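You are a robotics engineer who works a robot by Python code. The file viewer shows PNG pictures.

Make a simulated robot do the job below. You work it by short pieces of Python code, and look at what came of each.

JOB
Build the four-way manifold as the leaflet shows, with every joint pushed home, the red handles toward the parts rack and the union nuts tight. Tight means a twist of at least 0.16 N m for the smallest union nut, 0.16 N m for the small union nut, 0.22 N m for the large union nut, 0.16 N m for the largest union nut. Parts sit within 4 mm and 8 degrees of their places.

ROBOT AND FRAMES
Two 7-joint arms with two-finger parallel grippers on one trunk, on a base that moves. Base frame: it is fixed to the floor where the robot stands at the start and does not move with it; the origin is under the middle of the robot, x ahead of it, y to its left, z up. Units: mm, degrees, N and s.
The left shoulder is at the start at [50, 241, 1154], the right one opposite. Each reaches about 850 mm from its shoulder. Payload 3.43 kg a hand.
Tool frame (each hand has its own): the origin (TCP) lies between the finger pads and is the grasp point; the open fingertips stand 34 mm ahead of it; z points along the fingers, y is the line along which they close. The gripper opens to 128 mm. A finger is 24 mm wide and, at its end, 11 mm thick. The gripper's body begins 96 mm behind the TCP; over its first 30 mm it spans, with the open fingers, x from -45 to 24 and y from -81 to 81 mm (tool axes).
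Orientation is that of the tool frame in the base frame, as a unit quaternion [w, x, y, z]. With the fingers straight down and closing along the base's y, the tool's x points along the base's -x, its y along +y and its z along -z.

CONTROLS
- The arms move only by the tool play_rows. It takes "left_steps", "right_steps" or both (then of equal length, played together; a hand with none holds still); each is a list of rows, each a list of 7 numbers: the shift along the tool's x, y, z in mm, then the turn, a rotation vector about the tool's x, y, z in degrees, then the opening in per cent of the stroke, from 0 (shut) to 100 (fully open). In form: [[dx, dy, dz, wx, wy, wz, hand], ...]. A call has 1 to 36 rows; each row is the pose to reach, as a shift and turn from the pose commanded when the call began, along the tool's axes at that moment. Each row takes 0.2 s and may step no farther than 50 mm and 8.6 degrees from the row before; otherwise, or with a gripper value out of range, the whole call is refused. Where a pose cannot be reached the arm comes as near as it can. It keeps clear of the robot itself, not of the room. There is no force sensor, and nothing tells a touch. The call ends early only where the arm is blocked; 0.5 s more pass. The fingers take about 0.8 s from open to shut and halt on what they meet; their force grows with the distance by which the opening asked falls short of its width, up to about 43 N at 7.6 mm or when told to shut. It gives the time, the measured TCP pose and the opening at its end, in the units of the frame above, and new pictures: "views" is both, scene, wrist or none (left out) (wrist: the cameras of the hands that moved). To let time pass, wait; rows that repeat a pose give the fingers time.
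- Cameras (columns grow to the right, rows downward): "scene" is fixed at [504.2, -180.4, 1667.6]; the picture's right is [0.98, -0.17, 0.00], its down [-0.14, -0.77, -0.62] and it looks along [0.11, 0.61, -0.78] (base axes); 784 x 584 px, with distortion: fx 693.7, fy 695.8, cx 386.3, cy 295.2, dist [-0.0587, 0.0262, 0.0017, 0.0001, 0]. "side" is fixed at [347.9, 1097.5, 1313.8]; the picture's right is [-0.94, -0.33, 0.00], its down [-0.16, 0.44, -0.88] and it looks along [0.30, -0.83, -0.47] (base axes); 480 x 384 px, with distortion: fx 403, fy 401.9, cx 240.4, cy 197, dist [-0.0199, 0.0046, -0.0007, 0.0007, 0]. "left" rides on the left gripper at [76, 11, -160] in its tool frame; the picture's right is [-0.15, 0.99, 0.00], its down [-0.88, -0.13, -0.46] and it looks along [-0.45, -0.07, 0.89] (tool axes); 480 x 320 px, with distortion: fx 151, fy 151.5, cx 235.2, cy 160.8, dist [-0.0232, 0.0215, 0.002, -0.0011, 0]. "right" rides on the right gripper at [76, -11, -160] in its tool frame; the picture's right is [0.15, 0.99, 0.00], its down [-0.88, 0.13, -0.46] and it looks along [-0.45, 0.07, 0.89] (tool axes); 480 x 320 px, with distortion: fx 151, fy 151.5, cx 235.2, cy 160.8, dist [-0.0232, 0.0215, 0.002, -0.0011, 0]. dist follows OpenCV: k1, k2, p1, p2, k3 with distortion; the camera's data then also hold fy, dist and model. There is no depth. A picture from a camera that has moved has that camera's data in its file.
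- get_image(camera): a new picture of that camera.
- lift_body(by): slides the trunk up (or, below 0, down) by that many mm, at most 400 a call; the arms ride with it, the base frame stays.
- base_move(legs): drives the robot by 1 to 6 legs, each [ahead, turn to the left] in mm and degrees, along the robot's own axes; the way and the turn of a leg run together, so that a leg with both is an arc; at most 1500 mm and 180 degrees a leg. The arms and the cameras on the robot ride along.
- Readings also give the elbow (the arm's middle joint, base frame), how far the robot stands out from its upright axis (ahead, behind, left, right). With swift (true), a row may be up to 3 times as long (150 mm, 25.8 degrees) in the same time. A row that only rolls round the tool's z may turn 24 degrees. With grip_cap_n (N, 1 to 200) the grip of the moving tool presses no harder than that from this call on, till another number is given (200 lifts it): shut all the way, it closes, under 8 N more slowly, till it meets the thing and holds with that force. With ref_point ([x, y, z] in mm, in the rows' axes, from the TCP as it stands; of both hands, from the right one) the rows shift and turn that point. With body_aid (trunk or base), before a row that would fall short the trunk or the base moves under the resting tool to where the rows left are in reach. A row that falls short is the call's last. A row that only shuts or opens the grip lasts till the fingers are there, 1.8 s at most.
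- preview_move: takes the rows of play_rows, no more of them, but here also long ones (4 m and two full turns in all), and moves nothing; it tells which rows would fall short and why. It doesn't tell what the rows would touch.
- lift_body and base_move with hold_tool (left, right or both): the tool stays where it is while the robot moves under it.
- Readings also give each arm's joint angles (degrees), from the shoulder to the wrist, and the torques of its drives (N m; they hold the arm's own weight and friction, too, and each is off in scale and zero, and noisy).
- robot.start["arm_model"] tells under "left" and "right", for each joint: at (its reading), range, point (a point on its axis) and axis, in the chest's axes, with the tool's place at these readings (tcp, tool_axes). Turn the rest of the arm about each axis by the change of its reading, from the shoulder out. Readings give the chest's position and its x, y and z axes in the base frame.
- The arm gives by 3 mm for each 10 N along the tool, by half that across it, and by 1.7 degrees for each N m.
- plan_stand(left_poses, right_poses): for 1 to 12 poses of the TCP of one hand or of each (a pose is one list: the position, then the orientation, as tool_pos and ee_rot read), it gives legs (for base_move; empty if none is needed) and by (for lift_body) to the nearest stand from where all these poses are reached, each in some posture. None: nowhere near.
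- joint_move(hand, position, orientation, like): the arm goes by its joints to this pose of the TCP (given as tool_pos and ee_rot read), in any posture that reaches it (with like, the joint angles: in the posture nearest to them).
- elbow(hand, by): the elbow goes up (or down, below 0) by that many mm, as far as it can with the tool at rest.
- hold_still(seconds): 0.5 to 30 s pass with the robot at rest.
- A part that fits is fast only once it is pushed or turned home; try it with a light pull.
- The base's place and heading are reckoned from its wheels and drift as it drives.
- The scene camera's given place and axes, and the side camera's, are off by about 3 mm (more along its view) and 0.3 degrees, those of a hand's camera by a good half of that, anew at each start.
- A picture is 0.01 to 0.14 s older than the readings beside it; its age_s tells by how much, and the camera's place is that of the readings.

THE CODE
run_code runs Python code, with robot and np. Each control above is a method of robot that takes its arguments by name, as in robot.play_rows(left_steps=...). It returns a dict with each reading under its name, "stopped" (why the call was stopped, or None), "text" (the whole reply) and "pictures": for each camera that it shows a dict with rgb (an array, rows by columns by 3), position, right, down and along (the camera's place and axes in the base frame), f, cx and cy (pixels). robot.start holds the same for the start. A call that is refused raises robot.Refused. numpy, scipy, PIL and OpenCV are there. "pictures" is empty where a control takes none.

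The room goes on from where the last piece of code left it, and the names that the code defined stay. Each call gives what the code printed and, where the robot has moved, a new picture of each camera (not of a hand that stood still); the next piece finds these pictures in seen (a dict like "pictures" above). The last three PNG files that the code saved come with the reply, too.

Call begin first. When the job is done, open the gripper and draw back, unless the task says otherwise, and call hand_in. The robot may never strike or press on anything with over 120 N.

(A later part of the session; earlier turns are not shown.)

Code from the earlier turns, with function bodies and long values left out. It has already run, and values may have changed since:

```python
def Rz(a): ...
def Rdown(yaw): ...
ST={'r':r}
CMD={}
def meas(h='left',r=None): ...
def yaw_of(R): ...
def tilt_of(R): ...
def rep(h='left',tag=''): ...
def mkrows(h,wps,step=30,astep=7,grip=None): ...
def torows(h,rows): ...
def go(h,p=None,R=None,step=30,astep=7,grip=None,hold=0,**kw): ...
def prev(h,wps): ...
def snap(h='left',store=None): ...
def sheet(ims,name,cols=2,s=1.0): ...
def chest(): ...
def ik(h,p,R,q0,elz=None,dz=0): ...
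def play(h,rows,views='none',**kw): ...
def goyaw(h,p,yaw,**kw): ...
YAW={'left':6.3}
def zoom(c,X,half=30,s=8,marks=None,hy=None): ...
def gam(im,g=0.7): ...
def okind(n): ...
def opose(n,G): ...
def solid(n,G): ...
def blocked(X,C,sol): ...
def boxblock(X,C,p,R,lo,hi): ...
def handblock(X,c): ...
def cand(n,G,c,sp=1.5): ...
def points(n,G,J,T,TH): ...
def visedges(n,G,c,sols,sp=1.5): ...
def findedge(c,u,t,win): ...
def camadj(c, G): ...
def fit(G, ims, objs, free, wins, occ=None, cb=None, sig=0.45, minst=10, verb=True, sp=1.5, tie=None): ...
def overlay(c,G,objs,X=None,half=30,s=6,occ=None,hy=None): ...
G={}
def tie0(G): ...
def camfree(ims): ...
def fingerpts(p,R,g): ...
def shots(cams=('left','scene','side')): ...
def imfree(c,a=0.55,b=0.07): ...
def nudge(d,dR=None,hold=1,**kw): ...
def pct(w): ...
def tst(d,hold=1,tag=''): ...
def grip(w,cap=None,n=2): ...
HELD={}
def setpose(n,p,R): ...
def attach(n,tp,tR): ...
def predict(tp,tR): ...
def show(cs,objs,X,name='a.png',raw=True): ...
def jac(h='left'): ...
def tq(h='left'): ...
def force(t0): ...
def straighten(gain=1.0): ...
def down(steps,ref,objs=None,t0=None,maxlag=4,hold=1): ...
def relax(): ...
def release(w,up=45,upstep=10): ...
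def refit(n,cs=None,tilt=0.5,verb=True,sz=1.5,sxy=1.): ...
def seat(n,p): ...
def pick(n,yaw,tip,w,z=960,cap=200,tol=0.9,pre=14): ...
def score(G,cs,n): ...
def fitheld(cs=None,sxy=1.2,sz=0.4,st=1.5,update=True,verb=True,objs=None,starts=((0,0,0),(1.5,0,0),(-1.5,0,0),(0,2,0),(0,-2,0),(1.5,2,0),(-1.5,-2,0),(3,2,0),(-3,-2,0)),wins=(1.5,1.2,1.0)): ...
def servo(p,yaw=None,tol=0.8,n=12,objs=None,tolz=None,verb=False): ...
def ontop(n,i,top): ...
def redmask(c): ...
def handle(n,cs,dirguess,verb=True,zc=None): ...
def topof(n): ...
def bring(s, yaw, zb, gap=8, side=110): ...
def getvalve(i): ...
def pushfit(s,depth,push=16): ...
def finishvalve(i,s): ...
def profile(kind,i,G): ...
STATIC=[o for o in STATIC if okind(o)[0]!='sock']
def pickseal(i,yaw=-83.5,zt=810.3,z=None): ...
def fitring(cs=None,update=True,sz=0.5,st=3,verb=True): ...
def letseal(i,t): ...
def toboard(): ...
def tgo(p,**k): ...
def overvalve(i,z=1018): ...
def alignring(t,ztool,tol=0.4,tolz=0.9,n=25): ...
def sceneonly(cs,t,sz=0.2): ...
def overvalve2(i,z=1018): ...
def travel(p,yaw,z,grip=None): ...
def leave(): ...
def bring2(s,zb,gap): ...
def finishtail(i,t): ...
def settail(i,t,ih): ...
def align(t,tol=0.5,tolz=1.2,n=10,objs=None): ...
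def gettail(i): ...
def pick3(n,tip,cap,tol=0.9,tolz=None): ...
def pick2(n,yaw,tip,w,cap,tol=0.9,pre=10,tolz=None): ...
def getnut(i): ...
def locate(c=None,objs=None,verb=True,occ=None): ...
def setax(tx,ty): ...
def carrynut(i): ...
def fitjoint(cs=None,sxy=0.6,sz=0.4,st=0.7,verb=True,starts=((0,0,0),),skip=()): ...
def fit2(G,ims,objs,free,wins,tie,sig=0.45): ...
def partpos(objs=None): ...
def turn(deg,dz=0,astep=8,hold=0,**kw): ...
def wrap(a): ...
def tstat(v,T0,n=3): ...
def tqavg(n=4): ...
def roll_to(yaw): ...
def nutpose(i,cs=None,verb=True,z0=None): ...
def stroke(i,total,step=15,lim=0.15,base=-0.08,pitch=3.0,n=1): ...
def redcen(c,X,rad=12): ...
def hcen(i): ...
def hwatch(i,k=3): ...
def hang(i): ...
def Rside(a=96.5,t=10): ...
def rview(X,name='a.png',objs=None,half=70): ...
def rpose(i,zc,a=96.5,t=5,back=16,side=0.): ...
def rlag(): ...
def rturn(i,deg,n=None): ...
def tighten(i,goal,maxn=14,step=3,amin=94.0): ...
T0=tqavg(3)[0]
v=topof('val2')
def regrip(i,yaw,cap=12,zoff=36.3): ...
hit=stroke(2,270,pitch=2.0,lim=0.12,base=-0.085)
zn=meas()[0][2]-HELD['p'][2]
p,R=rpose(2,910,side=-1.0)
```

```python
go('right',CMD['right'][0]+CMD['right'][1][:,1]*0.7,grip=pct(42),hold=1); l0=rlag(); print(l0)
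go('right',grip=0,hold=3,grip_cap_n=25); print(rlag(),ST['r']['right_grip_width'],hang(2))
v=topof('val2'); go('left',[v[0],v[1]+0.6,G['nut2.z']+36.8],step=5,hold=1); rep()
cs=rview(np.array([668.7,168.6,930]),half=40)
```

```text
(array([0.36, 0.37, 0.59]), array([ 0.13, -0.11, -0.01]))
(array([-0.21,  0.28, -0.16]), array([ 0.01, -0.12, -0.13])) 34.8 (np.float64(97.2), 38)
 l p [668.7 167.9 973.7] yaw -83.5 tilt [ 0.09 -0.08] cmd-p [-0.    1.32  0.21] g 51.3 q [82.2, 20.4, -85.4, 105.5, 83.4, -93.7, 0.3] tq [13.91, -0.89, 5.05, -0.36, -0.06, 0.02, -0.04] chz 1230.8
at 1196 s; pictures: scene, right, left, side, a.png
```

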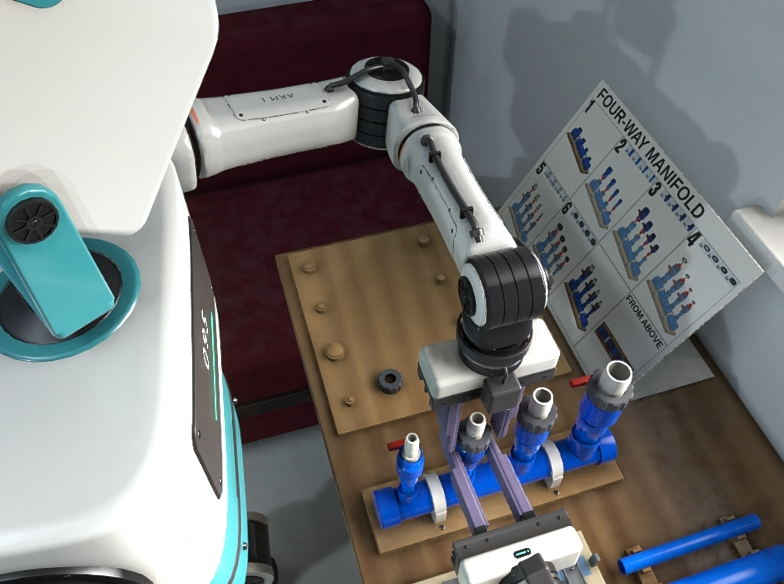

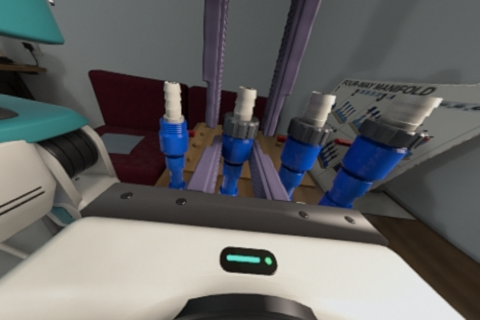

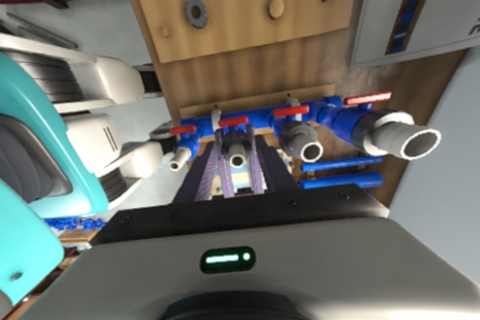

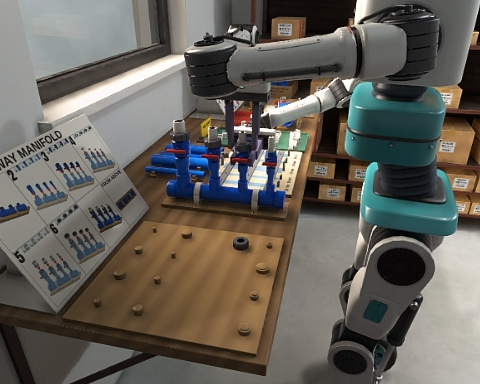

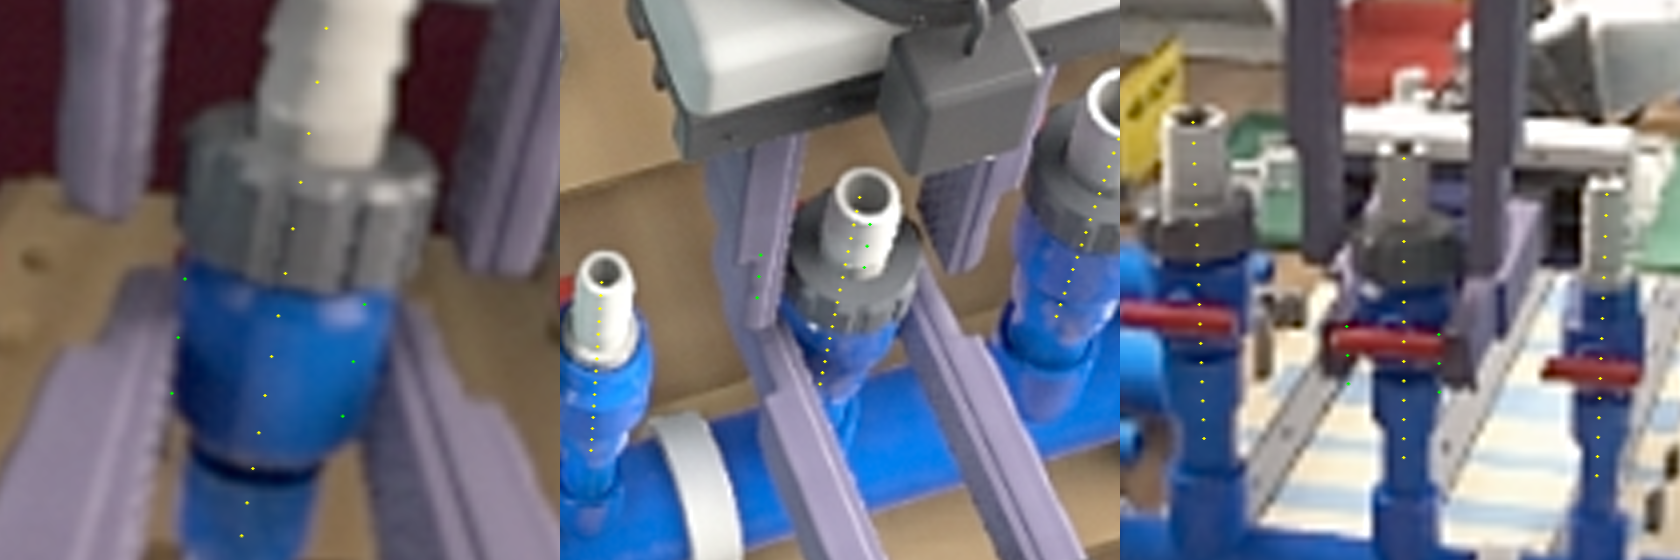

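```python
roll_to(66.5); go('left',[v[0]+0.3,v[1]+0.3,G['nut2.z']+36.8],Rdown(66.5),hold=1); grip(0,cap=24,n=4); a,R=meas(); HELD.update(n='nut2',p=np.array([0,0,a[2]-G['nut2.z']]),ax=np.array([0,0,-1.]))
hit=stroke(2,270,step=10,pitch=2.0,lim=0.16,base=-0.085); print(hit,rlag())
```

```text
torques [ 0.06  0.06  0.1  -0.03  0.07  0.06 -0.04  0.06  0.02  0.12  0.06  0.06  0.09  0.04  0.09  0.09  0.09  0.06  0.07  0.09  0.09  0.09  0.15  0.15  0.1   0.16]
yaw -193.5 ylag -0.05 nutz -11.1 lag [-0.5  -2.32 -2.26] t7 -0.22 F [ 1.  3. -2.] g 38.9 q7 -109.6
True (array([-0.4 ,  0.19, -0.03]), array([ 0.17,  0.18, -0.08]))
at 1222 s; pictures: scene, right, left, side
```

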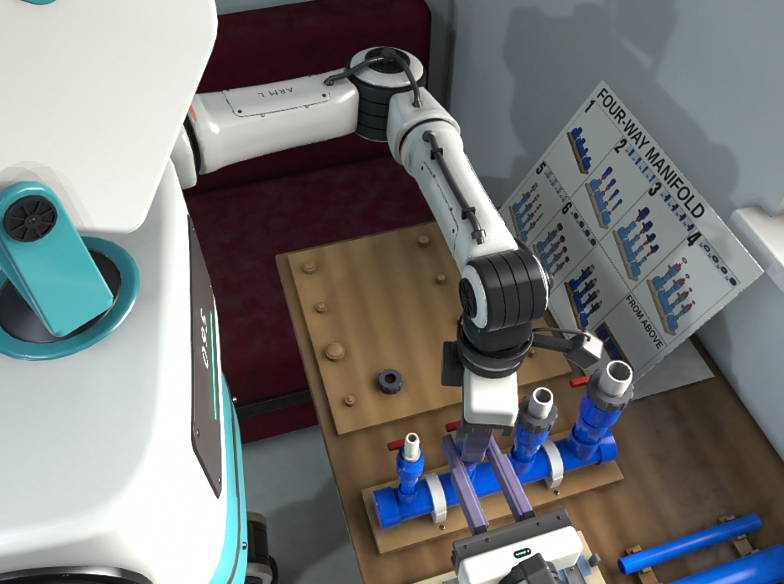

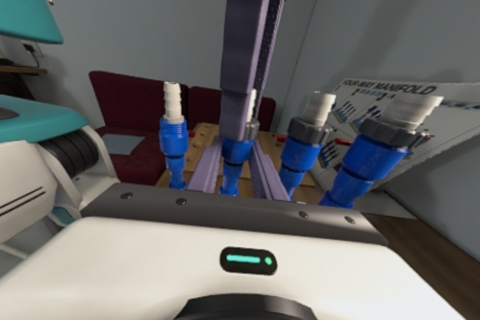

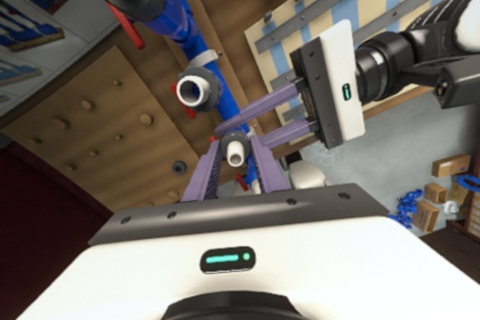

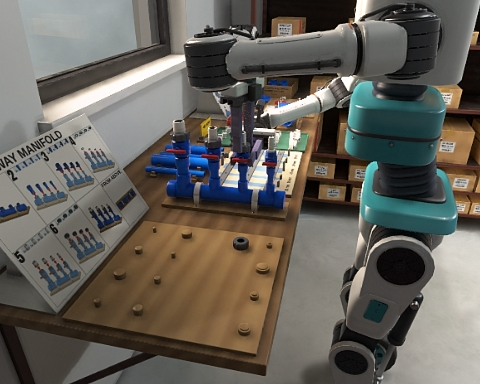

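```python
grip(2*G['nut2:ro']+11,n=3); go('left',[v[0]+0.3,v[1]+0.5,v[2]-9.3+37],Rdown(YAW['left']),step=4); roll_to(-83.5); p,a,cs=nutpose(2,z0=v[2]-9.3); print(hang(2))
roll_to(-43.5); nudge([0,0,0]); grip(0,cap=26,n=4); a,R=meas(); HELD.update(n='nut2',p=np.array([0,0,a[2]-G['nut2.z']]),ax=np.array([0,0,-1.])); tstat(v,T0,3)
print(tighten(2,-0.39,maxn=12,step=4))
```

```text
nut rel [ 0.31 -0.61 -9.46] tilt [ 0.62 -1.18] tool rel [-0.83 -0.76 25.02] [np.float64(0.43), np.float64(0.43), np.float64(0.34)]
(np.float64(96.8), 38)
yaw -43.5 ylag -0.19 nutz -9.5 lag [-1.7  -1.82 -2.62] t7 -0.10 F [1. 2. 0.] g 39.2 q7 40.1
yaw -47.5 ylag 0.21 nutz -9.5 lag [-1.7  -2.02 -2.62] t7 -0.24 F [1. 2. 1.] g 39.2 q7 36.5
    handle (np.float64(96.6), 38) rlag [-0.3   0.29 -0.05] [-0.01  0.23 -0.03]
yaw -51.5 ylag 0.06 nutz -9.5 lag [-1.6  -2.02 -2.62] t7 -0.21 F [1. 2. 1.] g 39.2 q7 32.4
    handle (np.float64(96.7), 37) rlag [-0.3   0.29 -0.05] [-0.06  0.16 -0.08]
yaw -55.5 ylag 0.22 nutz -9.6 lag [-1.6  -2.02 -2.72] t7 -0.25 F [1. 2. 1.] g 39.2 q7 28.4
    handle (np.float64(96.6), 38) rlag [-0.3   0.19 -0.04] [ 0.11  0.23 -0.14]
yaw -59.5 ylag 0.42 nutz -9.5 lag [-1.5  -1.82 -2.62] t7 -0.30 F [2. 2. 1.] g 39.2 q7 24.4
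    handle (np.float64(96.8), 38) rlag [-0.29  0.2   0.06] [-0.01  0.23 -0.03]
yaw -63.5 ylag 0.16 nutz -9.6 lag [-1.6  -1.82 -2.72] t7 -0.26 F [1. 2. 1.] g 39.2 q7 20.3
    handle (np.float64(96.7), 38) rlag [-0.29  0.2   0.06] [-0.01  0.22 -0.25]
yaw -67.5 ylag 0.50 nutz -9.6 lag [-1.5  -2.12 -2.72] t7 -0.29 F [ 2. -1.  1.] g 39.2 q7 16.6
    handle (np.float64(96.7), 38) rlag [-0.31  0.18 -0.14] [ 0.11  0.23 -0.14]
yaw -71.5 ylag 0.30 nutz -9.6 lag [-1.4  -2.02 -2.72] t7 -0.35 F [ 2. -0.  1.] g 39.2 q7 12.4
    handle (np.float64(96.9), 38) rlag [-0.3   0.19 -0.04] [ 0.11  0.23 -0.14]
yaw -75.5 ylag 0.20 nutz -9.6 lag [-1.5  -1.72 -2.72] t7 -0.33 F [2. 1. 2.] g 39.2 q7 8.2
    handle (np.float64(96.5), 39) rlag [-0.19  0.2   0.05] [-0.11  0.1  -0.02]
yaw -79.5 ylag 0.05 nutz -9.6 lag [-1.4  -2.02 -2.72] t7 -0.30 F [2. 1. 2.] g 39.2 q7 4.2
    handle (np.float64(96.3), 39) rlag [-0.3   0.19 -0.04] [ 0.11  0.23 -0.14]
yaw -83.5 ylag 0.31 nutz -9.6 lag [-1.6  -2.12 -2.72] t7 -0.31 F [-1.  1.  1.] g 39.2 q7 0.6
    handle (np.float64(96.5), 40) rlag [-0.3  -0.01 -0.02] [ 0.11  0.12 -0.02]
yaw -87.5 ylag 0.26 nutz -9.6 lag [-1.4  -1.92 -2.72] t7 -0.34 F [ 1. -1.  1.] g 39.2 q7 -3.7
    handle (np.float64(96.4), 39) rlag [-0.3   0.09 -0.03] [ 0.06  0.17 -0.08]
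yaw -91.5 ylag 0.12 nutz -9.6 lag [-1.7  -1.82 -2.72] t7 -0.38 F [-2.  1.  2.] g 38.9 q7 -7.5
    handle (np.float64(96.2), 39) rlag [-0.29  0.    0.08] [0.12 0.01 0.1 ]
False
at 1260 s; pictures: scene, left, side
```

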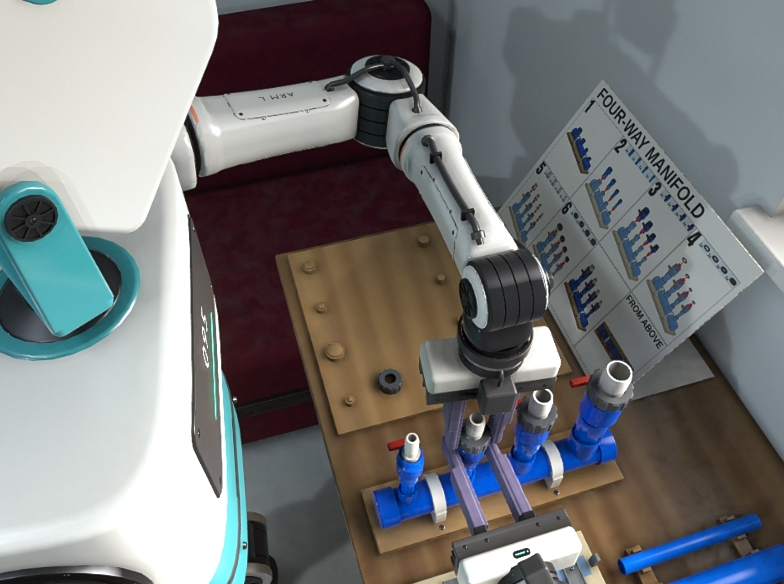

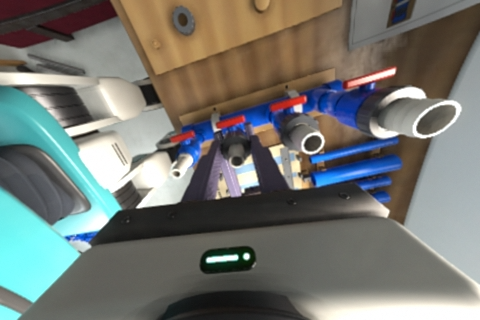

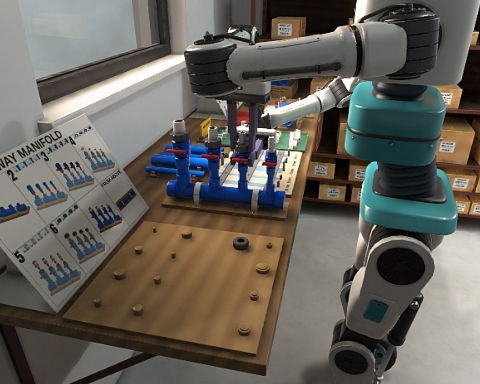

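```python
print(tighten(2,-0.39,maxn=3,step=4)); print(tqavg(6)[0][6])
grip(2*G['nut2:ro']+11,n=3); print('t7 free',tqavg(4)[0][6]); HELD.clear(); roll_to(-83.5); p,a,cs=nutpose(2,z0=v[2]-9.6); seat('nut2',p)
go('left',[v[0],v[1],1045],step=10)
go('right',grip=pct(54),hold=2); p,R=CMD['right']; go('right',p-R[:,2]*70,step=8); p,R=rpose(1,922,back=140); go('right',p,R,step=12,astep=2,hold=1); rep('right'); print(ST['r']['right_elbow'])
cs=shots(); a,R,_=locate(cs[0],objs=[o for o in STATIC if okind(o)[0]!='seal' and o[-1]!='2'],verb=False)
for x in cs[1:]: x['tp'],x['tR']=a,R
show(cs,['nut2','val2','tail2'],topof('val2')+[0,0,0])
for i in (1,2,3): print(i,hang(i))
```

```text
yaw -95.5 ylag 0.23 nutz -9.6 lag [-1.5  -1.72 -2.72] t7 -0.38 F [ 1. -1.  1.] g 39.3 q7 -11.6
    handle (np.float64(96.1), 39) rlag [-0.29  0.    0.08] [ 0.12  0.1  -0.48]
yaw -99.5 ylag 0.33 nutz -9.6 lag [-1.7  -1.72 -2.72] t7 -0.37 F [-2. -0.  1.] g 39.3 q7 -15.3
    handle (np.float64(96.4), 39) rlag [-0.28 -0.08  0.19] [ 0.17  0.06 -0.19]
yaw -103.5 ylag 0.59 nutz -9.6 lag [-1.5  -2.02 -2.72] t7 -0.36 F [ 1. -0.  1.] g 39.3 q7 -19.3
    handle (np.float64(96.2), 39) rlag [-0.29  0.    0.08] [ 0.18  0.05 -0.31]
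False
-0.305
t7 free -0.0975
  nut rel [ 0.26 -0.67 -9.28] tilt [ 0.21 -1.06] tool rel [-2.25 -0.83 24.64] [np.float64(0.43), np.float64(0.42), np.float64(0.42)]
 r p [611.4  20.4 934.9] yaw -83.5 tilt [-6.45 56.71] cmd-p [-1.34  0.94 -0.7 ] g 53.8 q [17.0, 56.8, -48.2, 99.2, 146.6, -61.2, 72.0] tq [10.43, 4.76, 6.54, 4.33, 1.02, -0.65, -0.03] chz 1231.7 
[395.6, -363.2, 1060.0]
1 (np.float64(97.4), 38)
2 (np.float64(96.1), 39)
3 (np.float64(94.4), 44)
at 1281 s; pictures: scene, right, left, side, a.png
```

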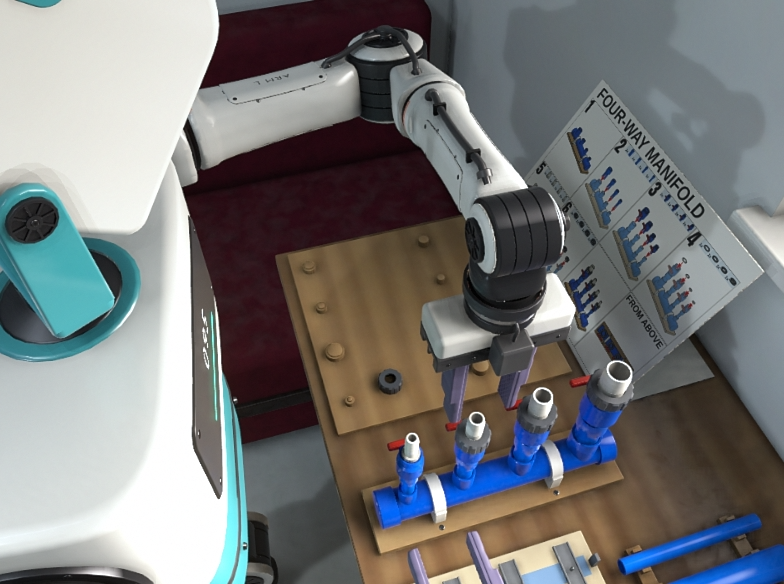

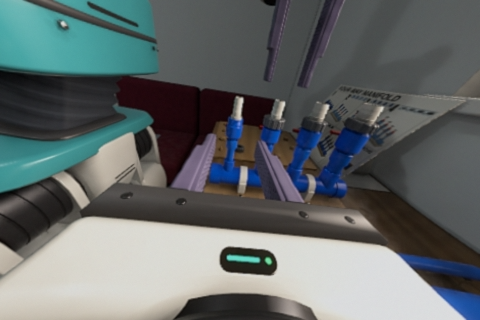

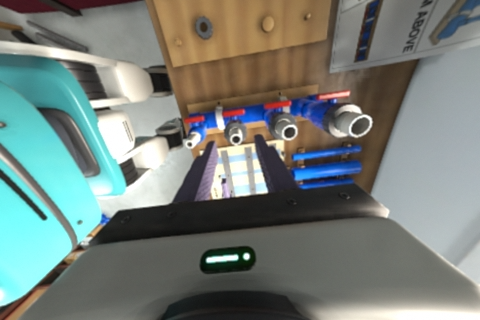

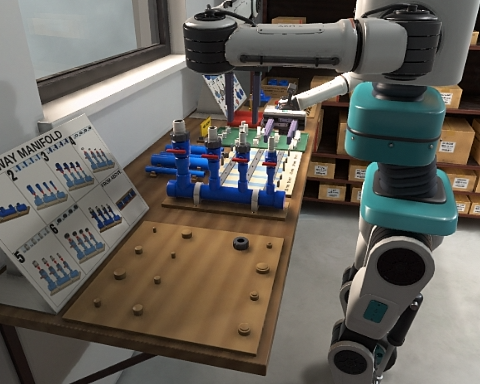

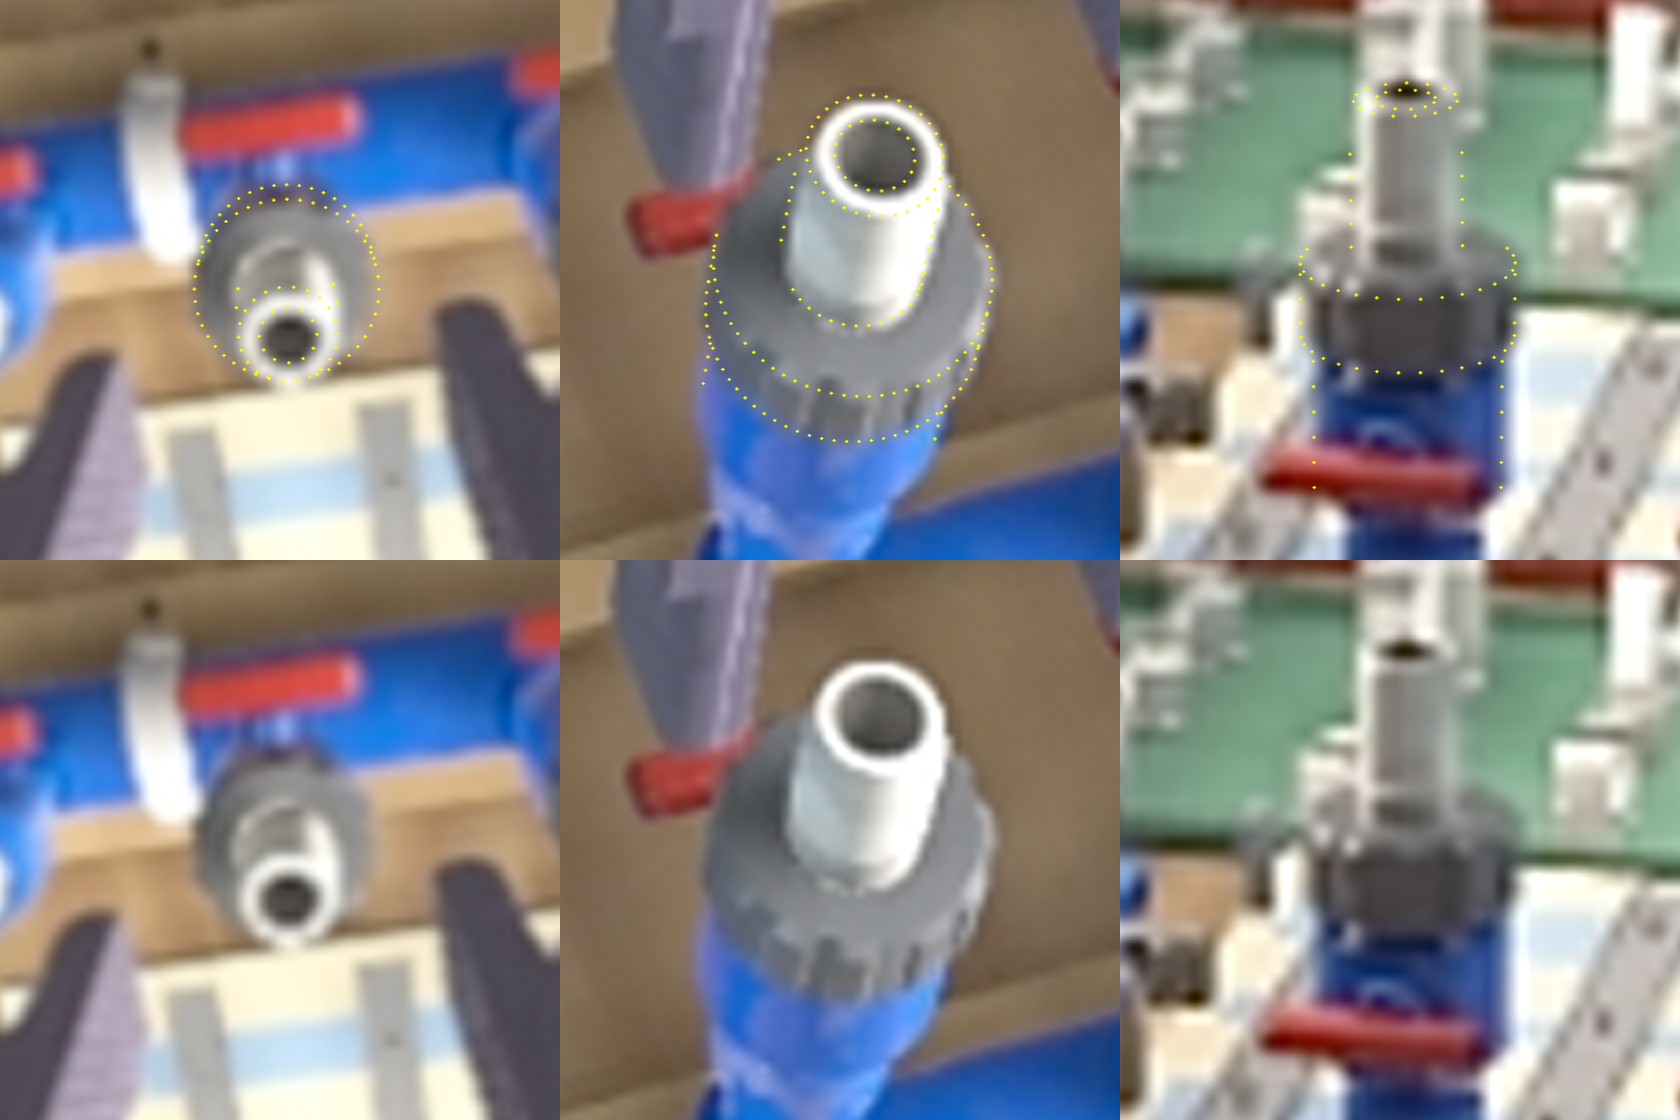

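```python
leave(); pick2('nut1',-83.5,12.5,2*G['nut1:ro']+15,20,tolz=1.0)
```

```text
over [-1.83 -0.46 -3.6 ] score 0.57
  servo errs [-1.1  1.3  1.3] [-2.1 -0.3  2.7] [ 1.5 -0.7  0.9] [ 1.3 -0.7  0.9] [ 1.3  1.8 -0.7] [-0.5 -2.   0.9] [ 0.4 -0.1  0.4] yaw -83.35 tilt [-0.01  0.16]
 l p [606.7 354.9 805.9] yaw -83.4 tilt [-0.01  0.16] cmd-p [0.21 0.63 2.57] g 36.0 q [60.0, 54.8, -94.3, 119.6, 59.8, -74.6, -14.5] tq [9.9, 2.04, 3.72, 2.1, -0.04, 0.01, -0.08] chz 1231.9 
  inhand [ 0.69  0.   37.37]
at 1295 s; pictures: scene, left, side
```

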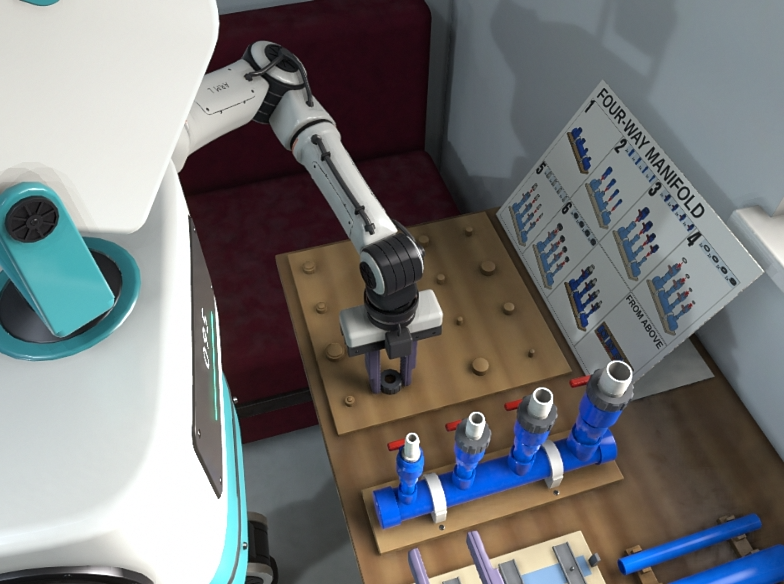

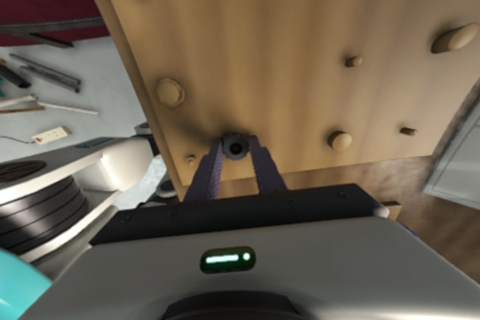

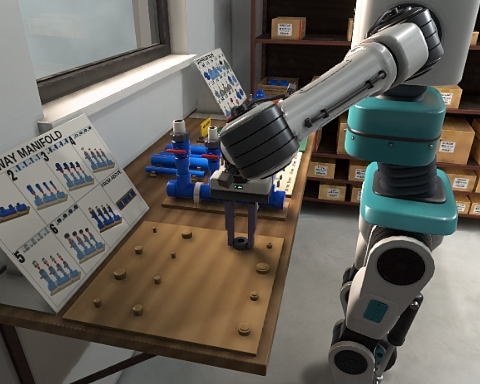

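```python
t,cs,ih=carrynut(1); print(ih, HELD['p'])
p,Ro,a,R,cs=fitjoint(cs,starts=((0,0,0),(1,0,-1),(-1,0,-1),(0,1,1),(0,-1,1)))
show(cs,['nut1','tail1'],t+[0,0,5])
```

```text
l p [ 594.5  159.5 1014.6] yaw -83.4 tilt [-0.17  0.15] cmd-p [ 0.9  -0.02  2.84] g 36.0 q [85.1, 18.5, -81.8, 118.5, 89.2, -98.2, 15.4] tq [12.52, -0.06, 4.95, 0.14, -0.11, 0.06, -0.09] chz 1231.9 
  tool [ 594.32  159.87 1014.57] | part [595.13 159.54 977.04] tilt [-0.11 -0.66] shift [ 1.   -1.16 -0.17] inhand [-0.58  0.86 37.53] g 36.0
err fit [ 0.19  0.64 -1.97] err pred [ 1.18 -0.53 -2.14]
[-0.58  0.86 37.53] [ 0.69  0.   37.37]
  tool [ 594.35  159.95 1014.06] corr [-0.15  0.45 -0.54] | part [594.91 159.75 976.78] tilt [ 0.27 -0.48] inhand [-0.38  0.65 37.28] scores [292.7, 295.7, 296.4, 283.2, 290.3]
at 1303 s; pictures: scene, left, side, a.png
```

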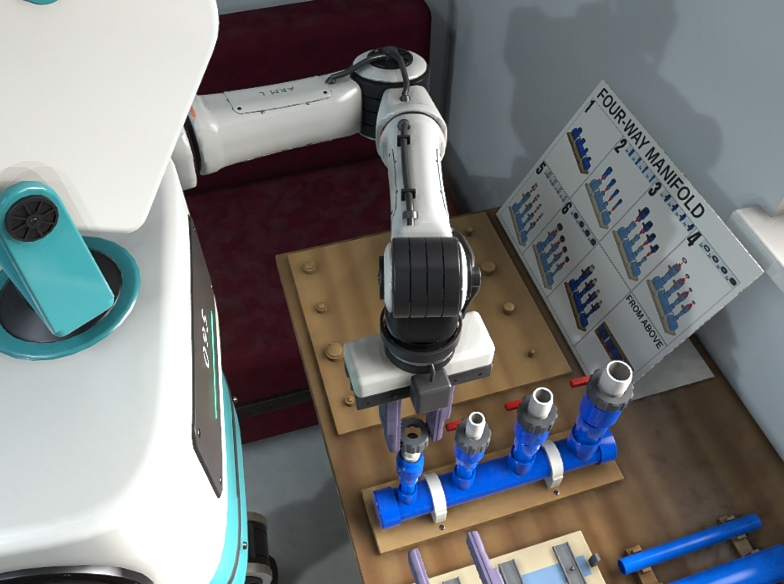

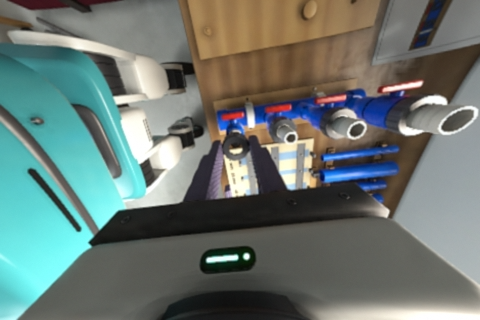

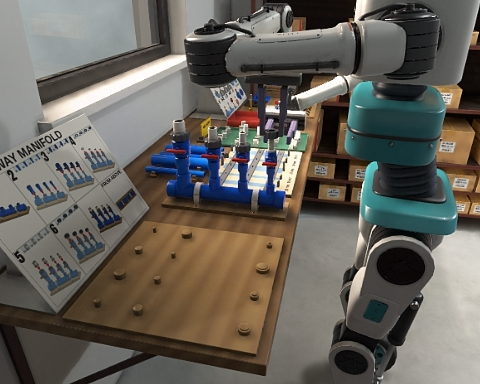

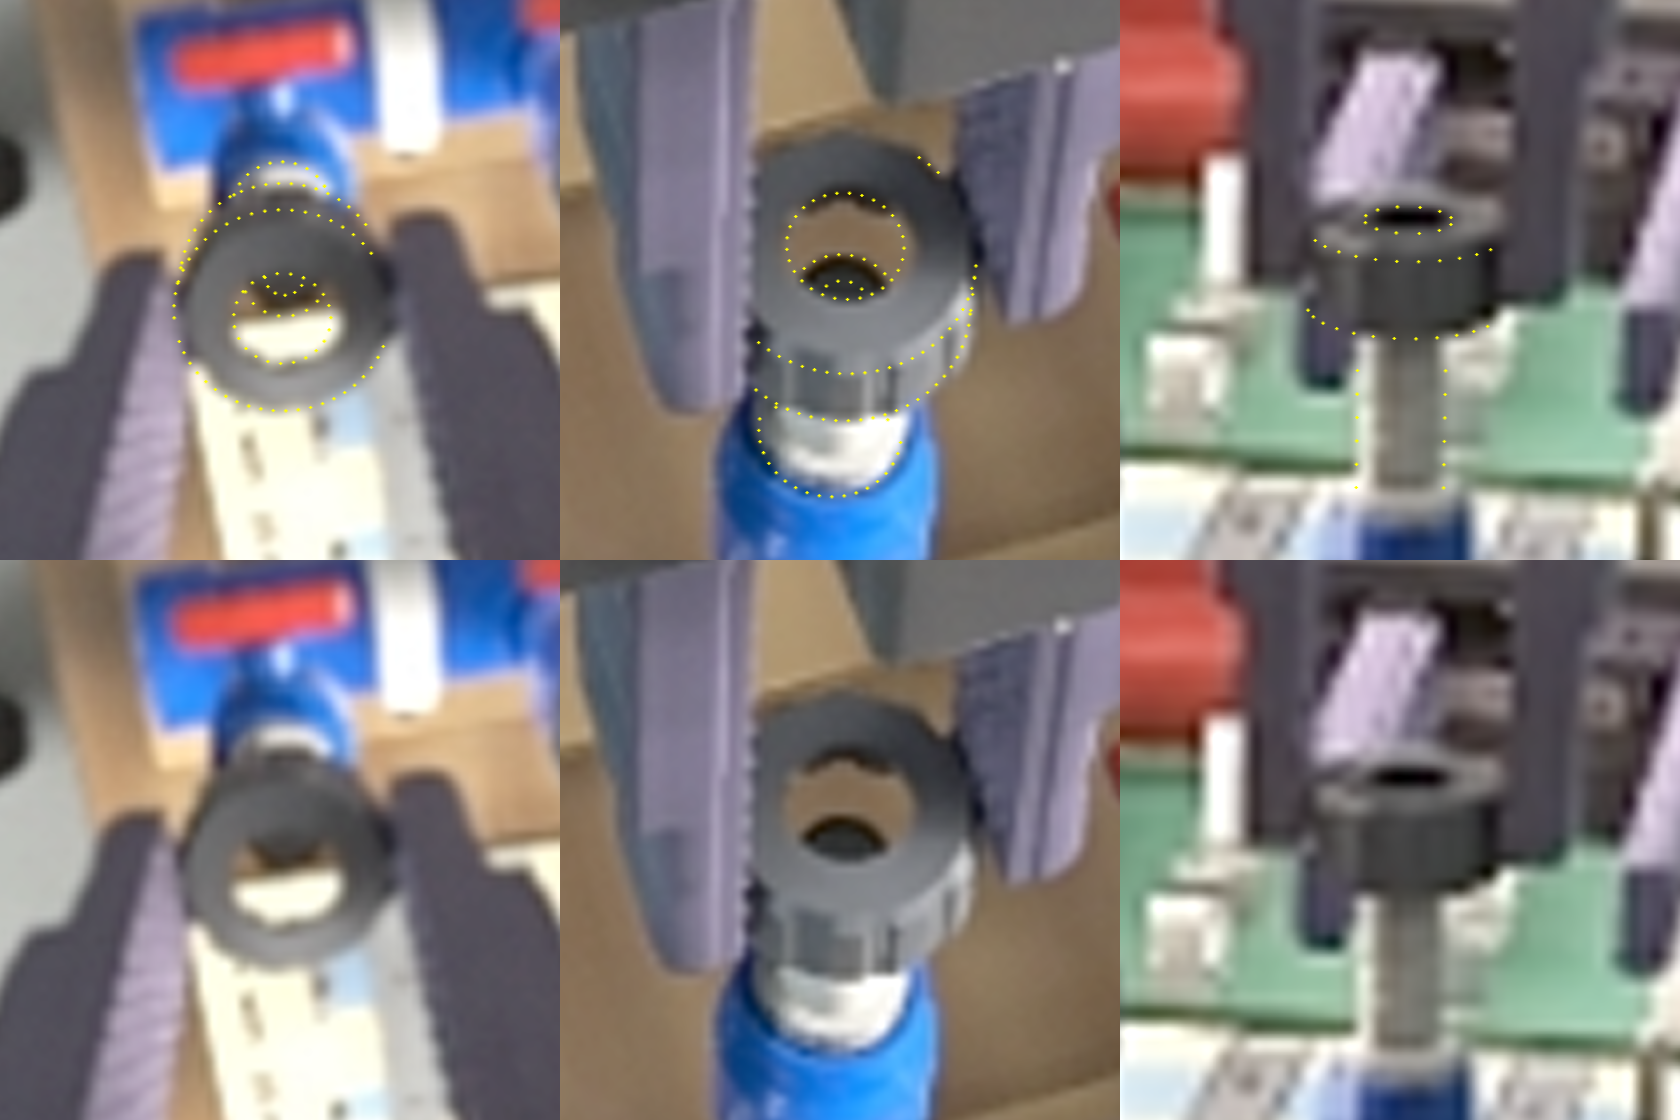

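```python
HELD['p']=np.array([-0.4,0.6,37.35]); CMD['left']=(CMD['left'][0]+[-0.8,0,-2.8],CMD['left'][1])
nudge([0.2,0.3,-9],step=3); e=align(t+[0,0,-8.5],tol=0.5,tolz=1.5,n=10); rep()
show(ST['cs'],['nut1','tail1'],t+[0,0,0])
```

```text
align errs [-1.2  1.3 -3.3] [-0.  -0.5  1.3]
 l p [ 594.9  160.2 1003.5] yaw -83.4 tilt [-0.01  0.16] cmd-p [-1.41  1.14 -1.65] g 36.0 q [83.8, 19.0, -83.1, 119.0, 87.3, -97.3, 15.3] tq [12.28, 0.14, 4.7, 0.03, -0.11, 0.05, -0.08] chz 1231.9
at 1305 s; pictures: scene, left, side, a.png
```

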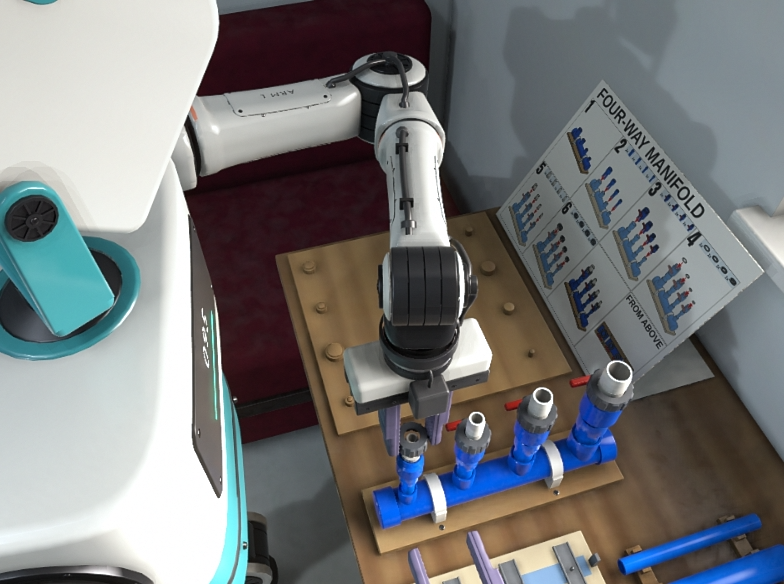

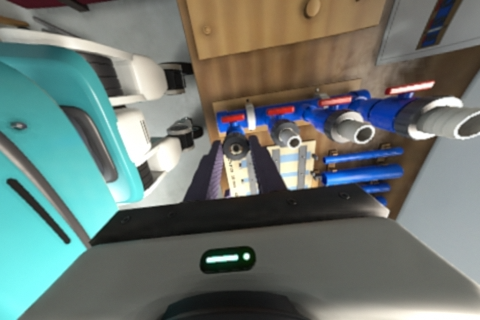

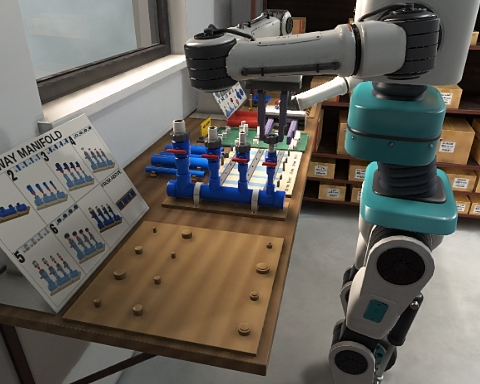

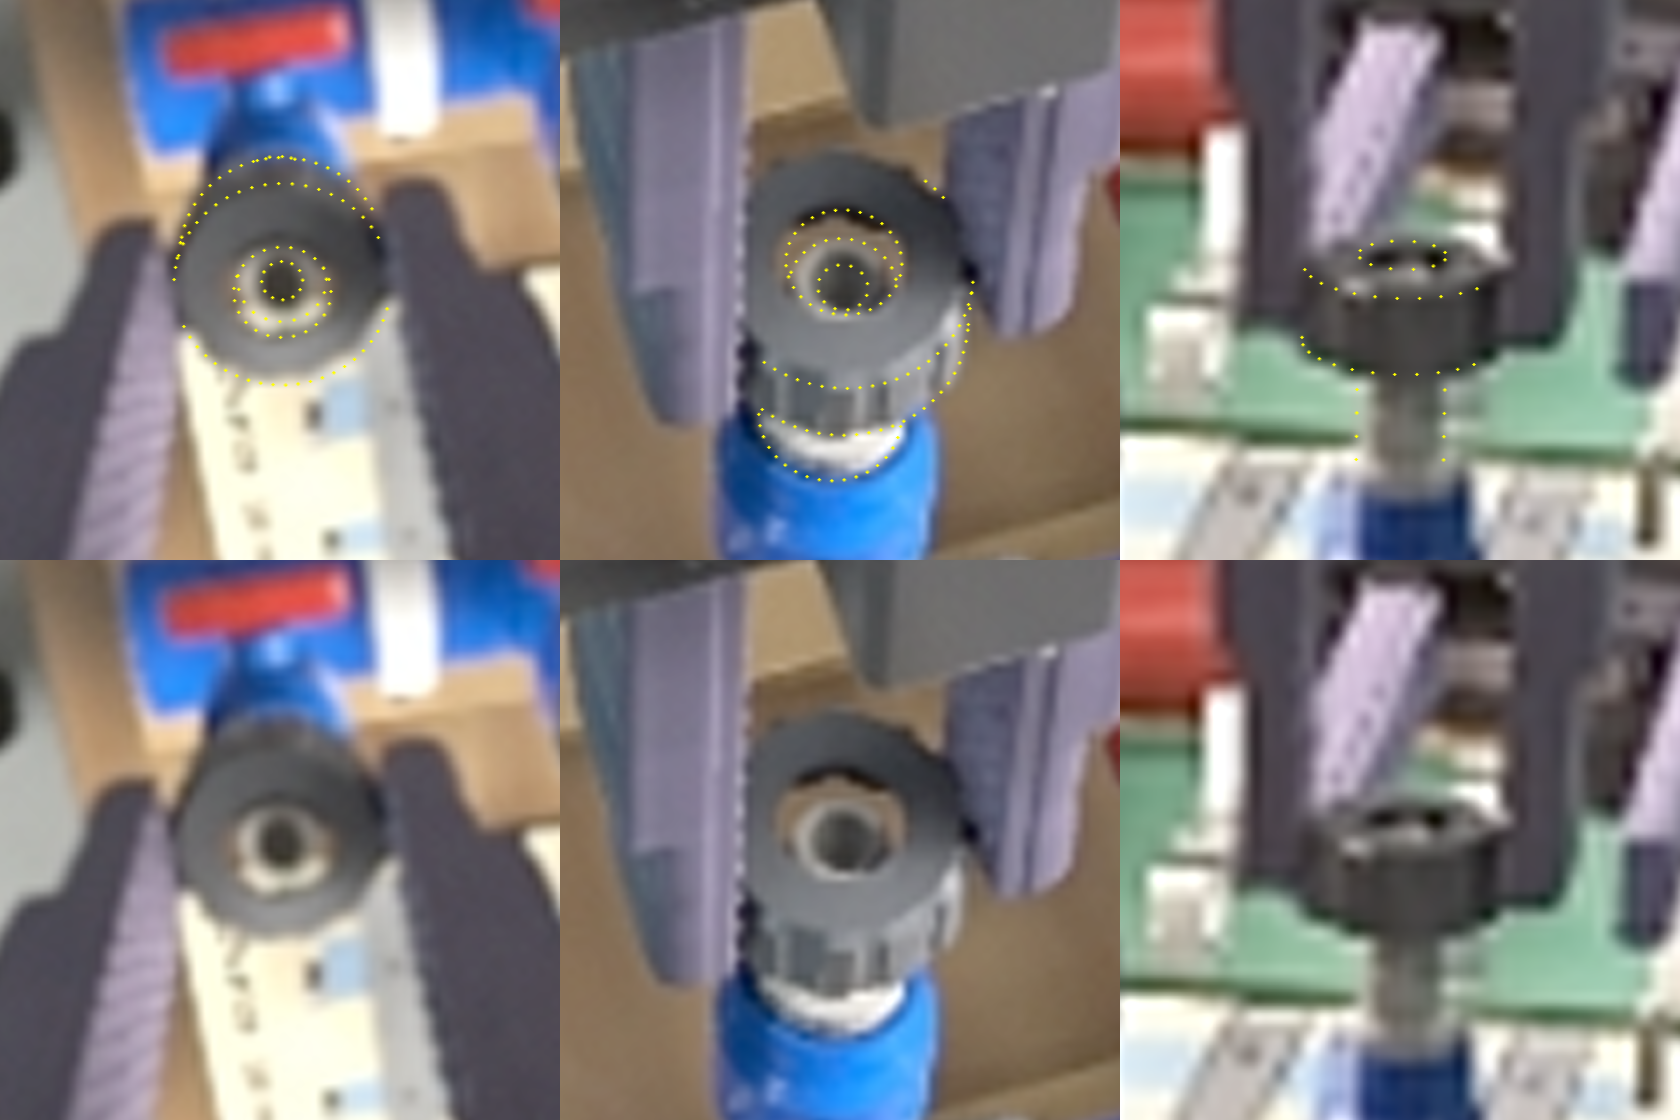

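```python
T0=tqavg(3)[0]; v=topof('val1'); nudge([0.2,-0.3,0],hold=0)
p,lag=down([3,3,3,3],v,t0=T0,maxlag=3.5)
show(ST['cs'],['nut1','tail1'],t+[0,0,-10])
```

```text
part-ref [ 0.6   0.95 22.28] lag [ 0.41 -0.19 -0.35] read lag [ 0.91 -1.04  0.45] F [ 1.  0. -2.] tilt [-0.03  0.19] g 36.0
  part-ref [ 1.06  1.03 20.33] lag [1.73 0.23 0.83] read lag [ 1.41 -0.44  1.25] F [ 1.  0. -1.] tilt [-0.    0.19] g 36.0
  part-ref [ 0.78  0.46 16.56] lag [ 1.66 -0.83  0.04] read lag [ 1.01 -1.14  0.45] F [ 0.  1. -1.] tilt [-0.17  0.17] g 36.0
  part-ref [ 0.38  1.41 13.59] lag [0.29 1.29 0.  ] read lag [-0.29  0.86  0.65] F [-0.  1. -0.] tilt [-0.    0.18] g 36.0
at 1309 s; pictures: scene, left, side, a.png
```

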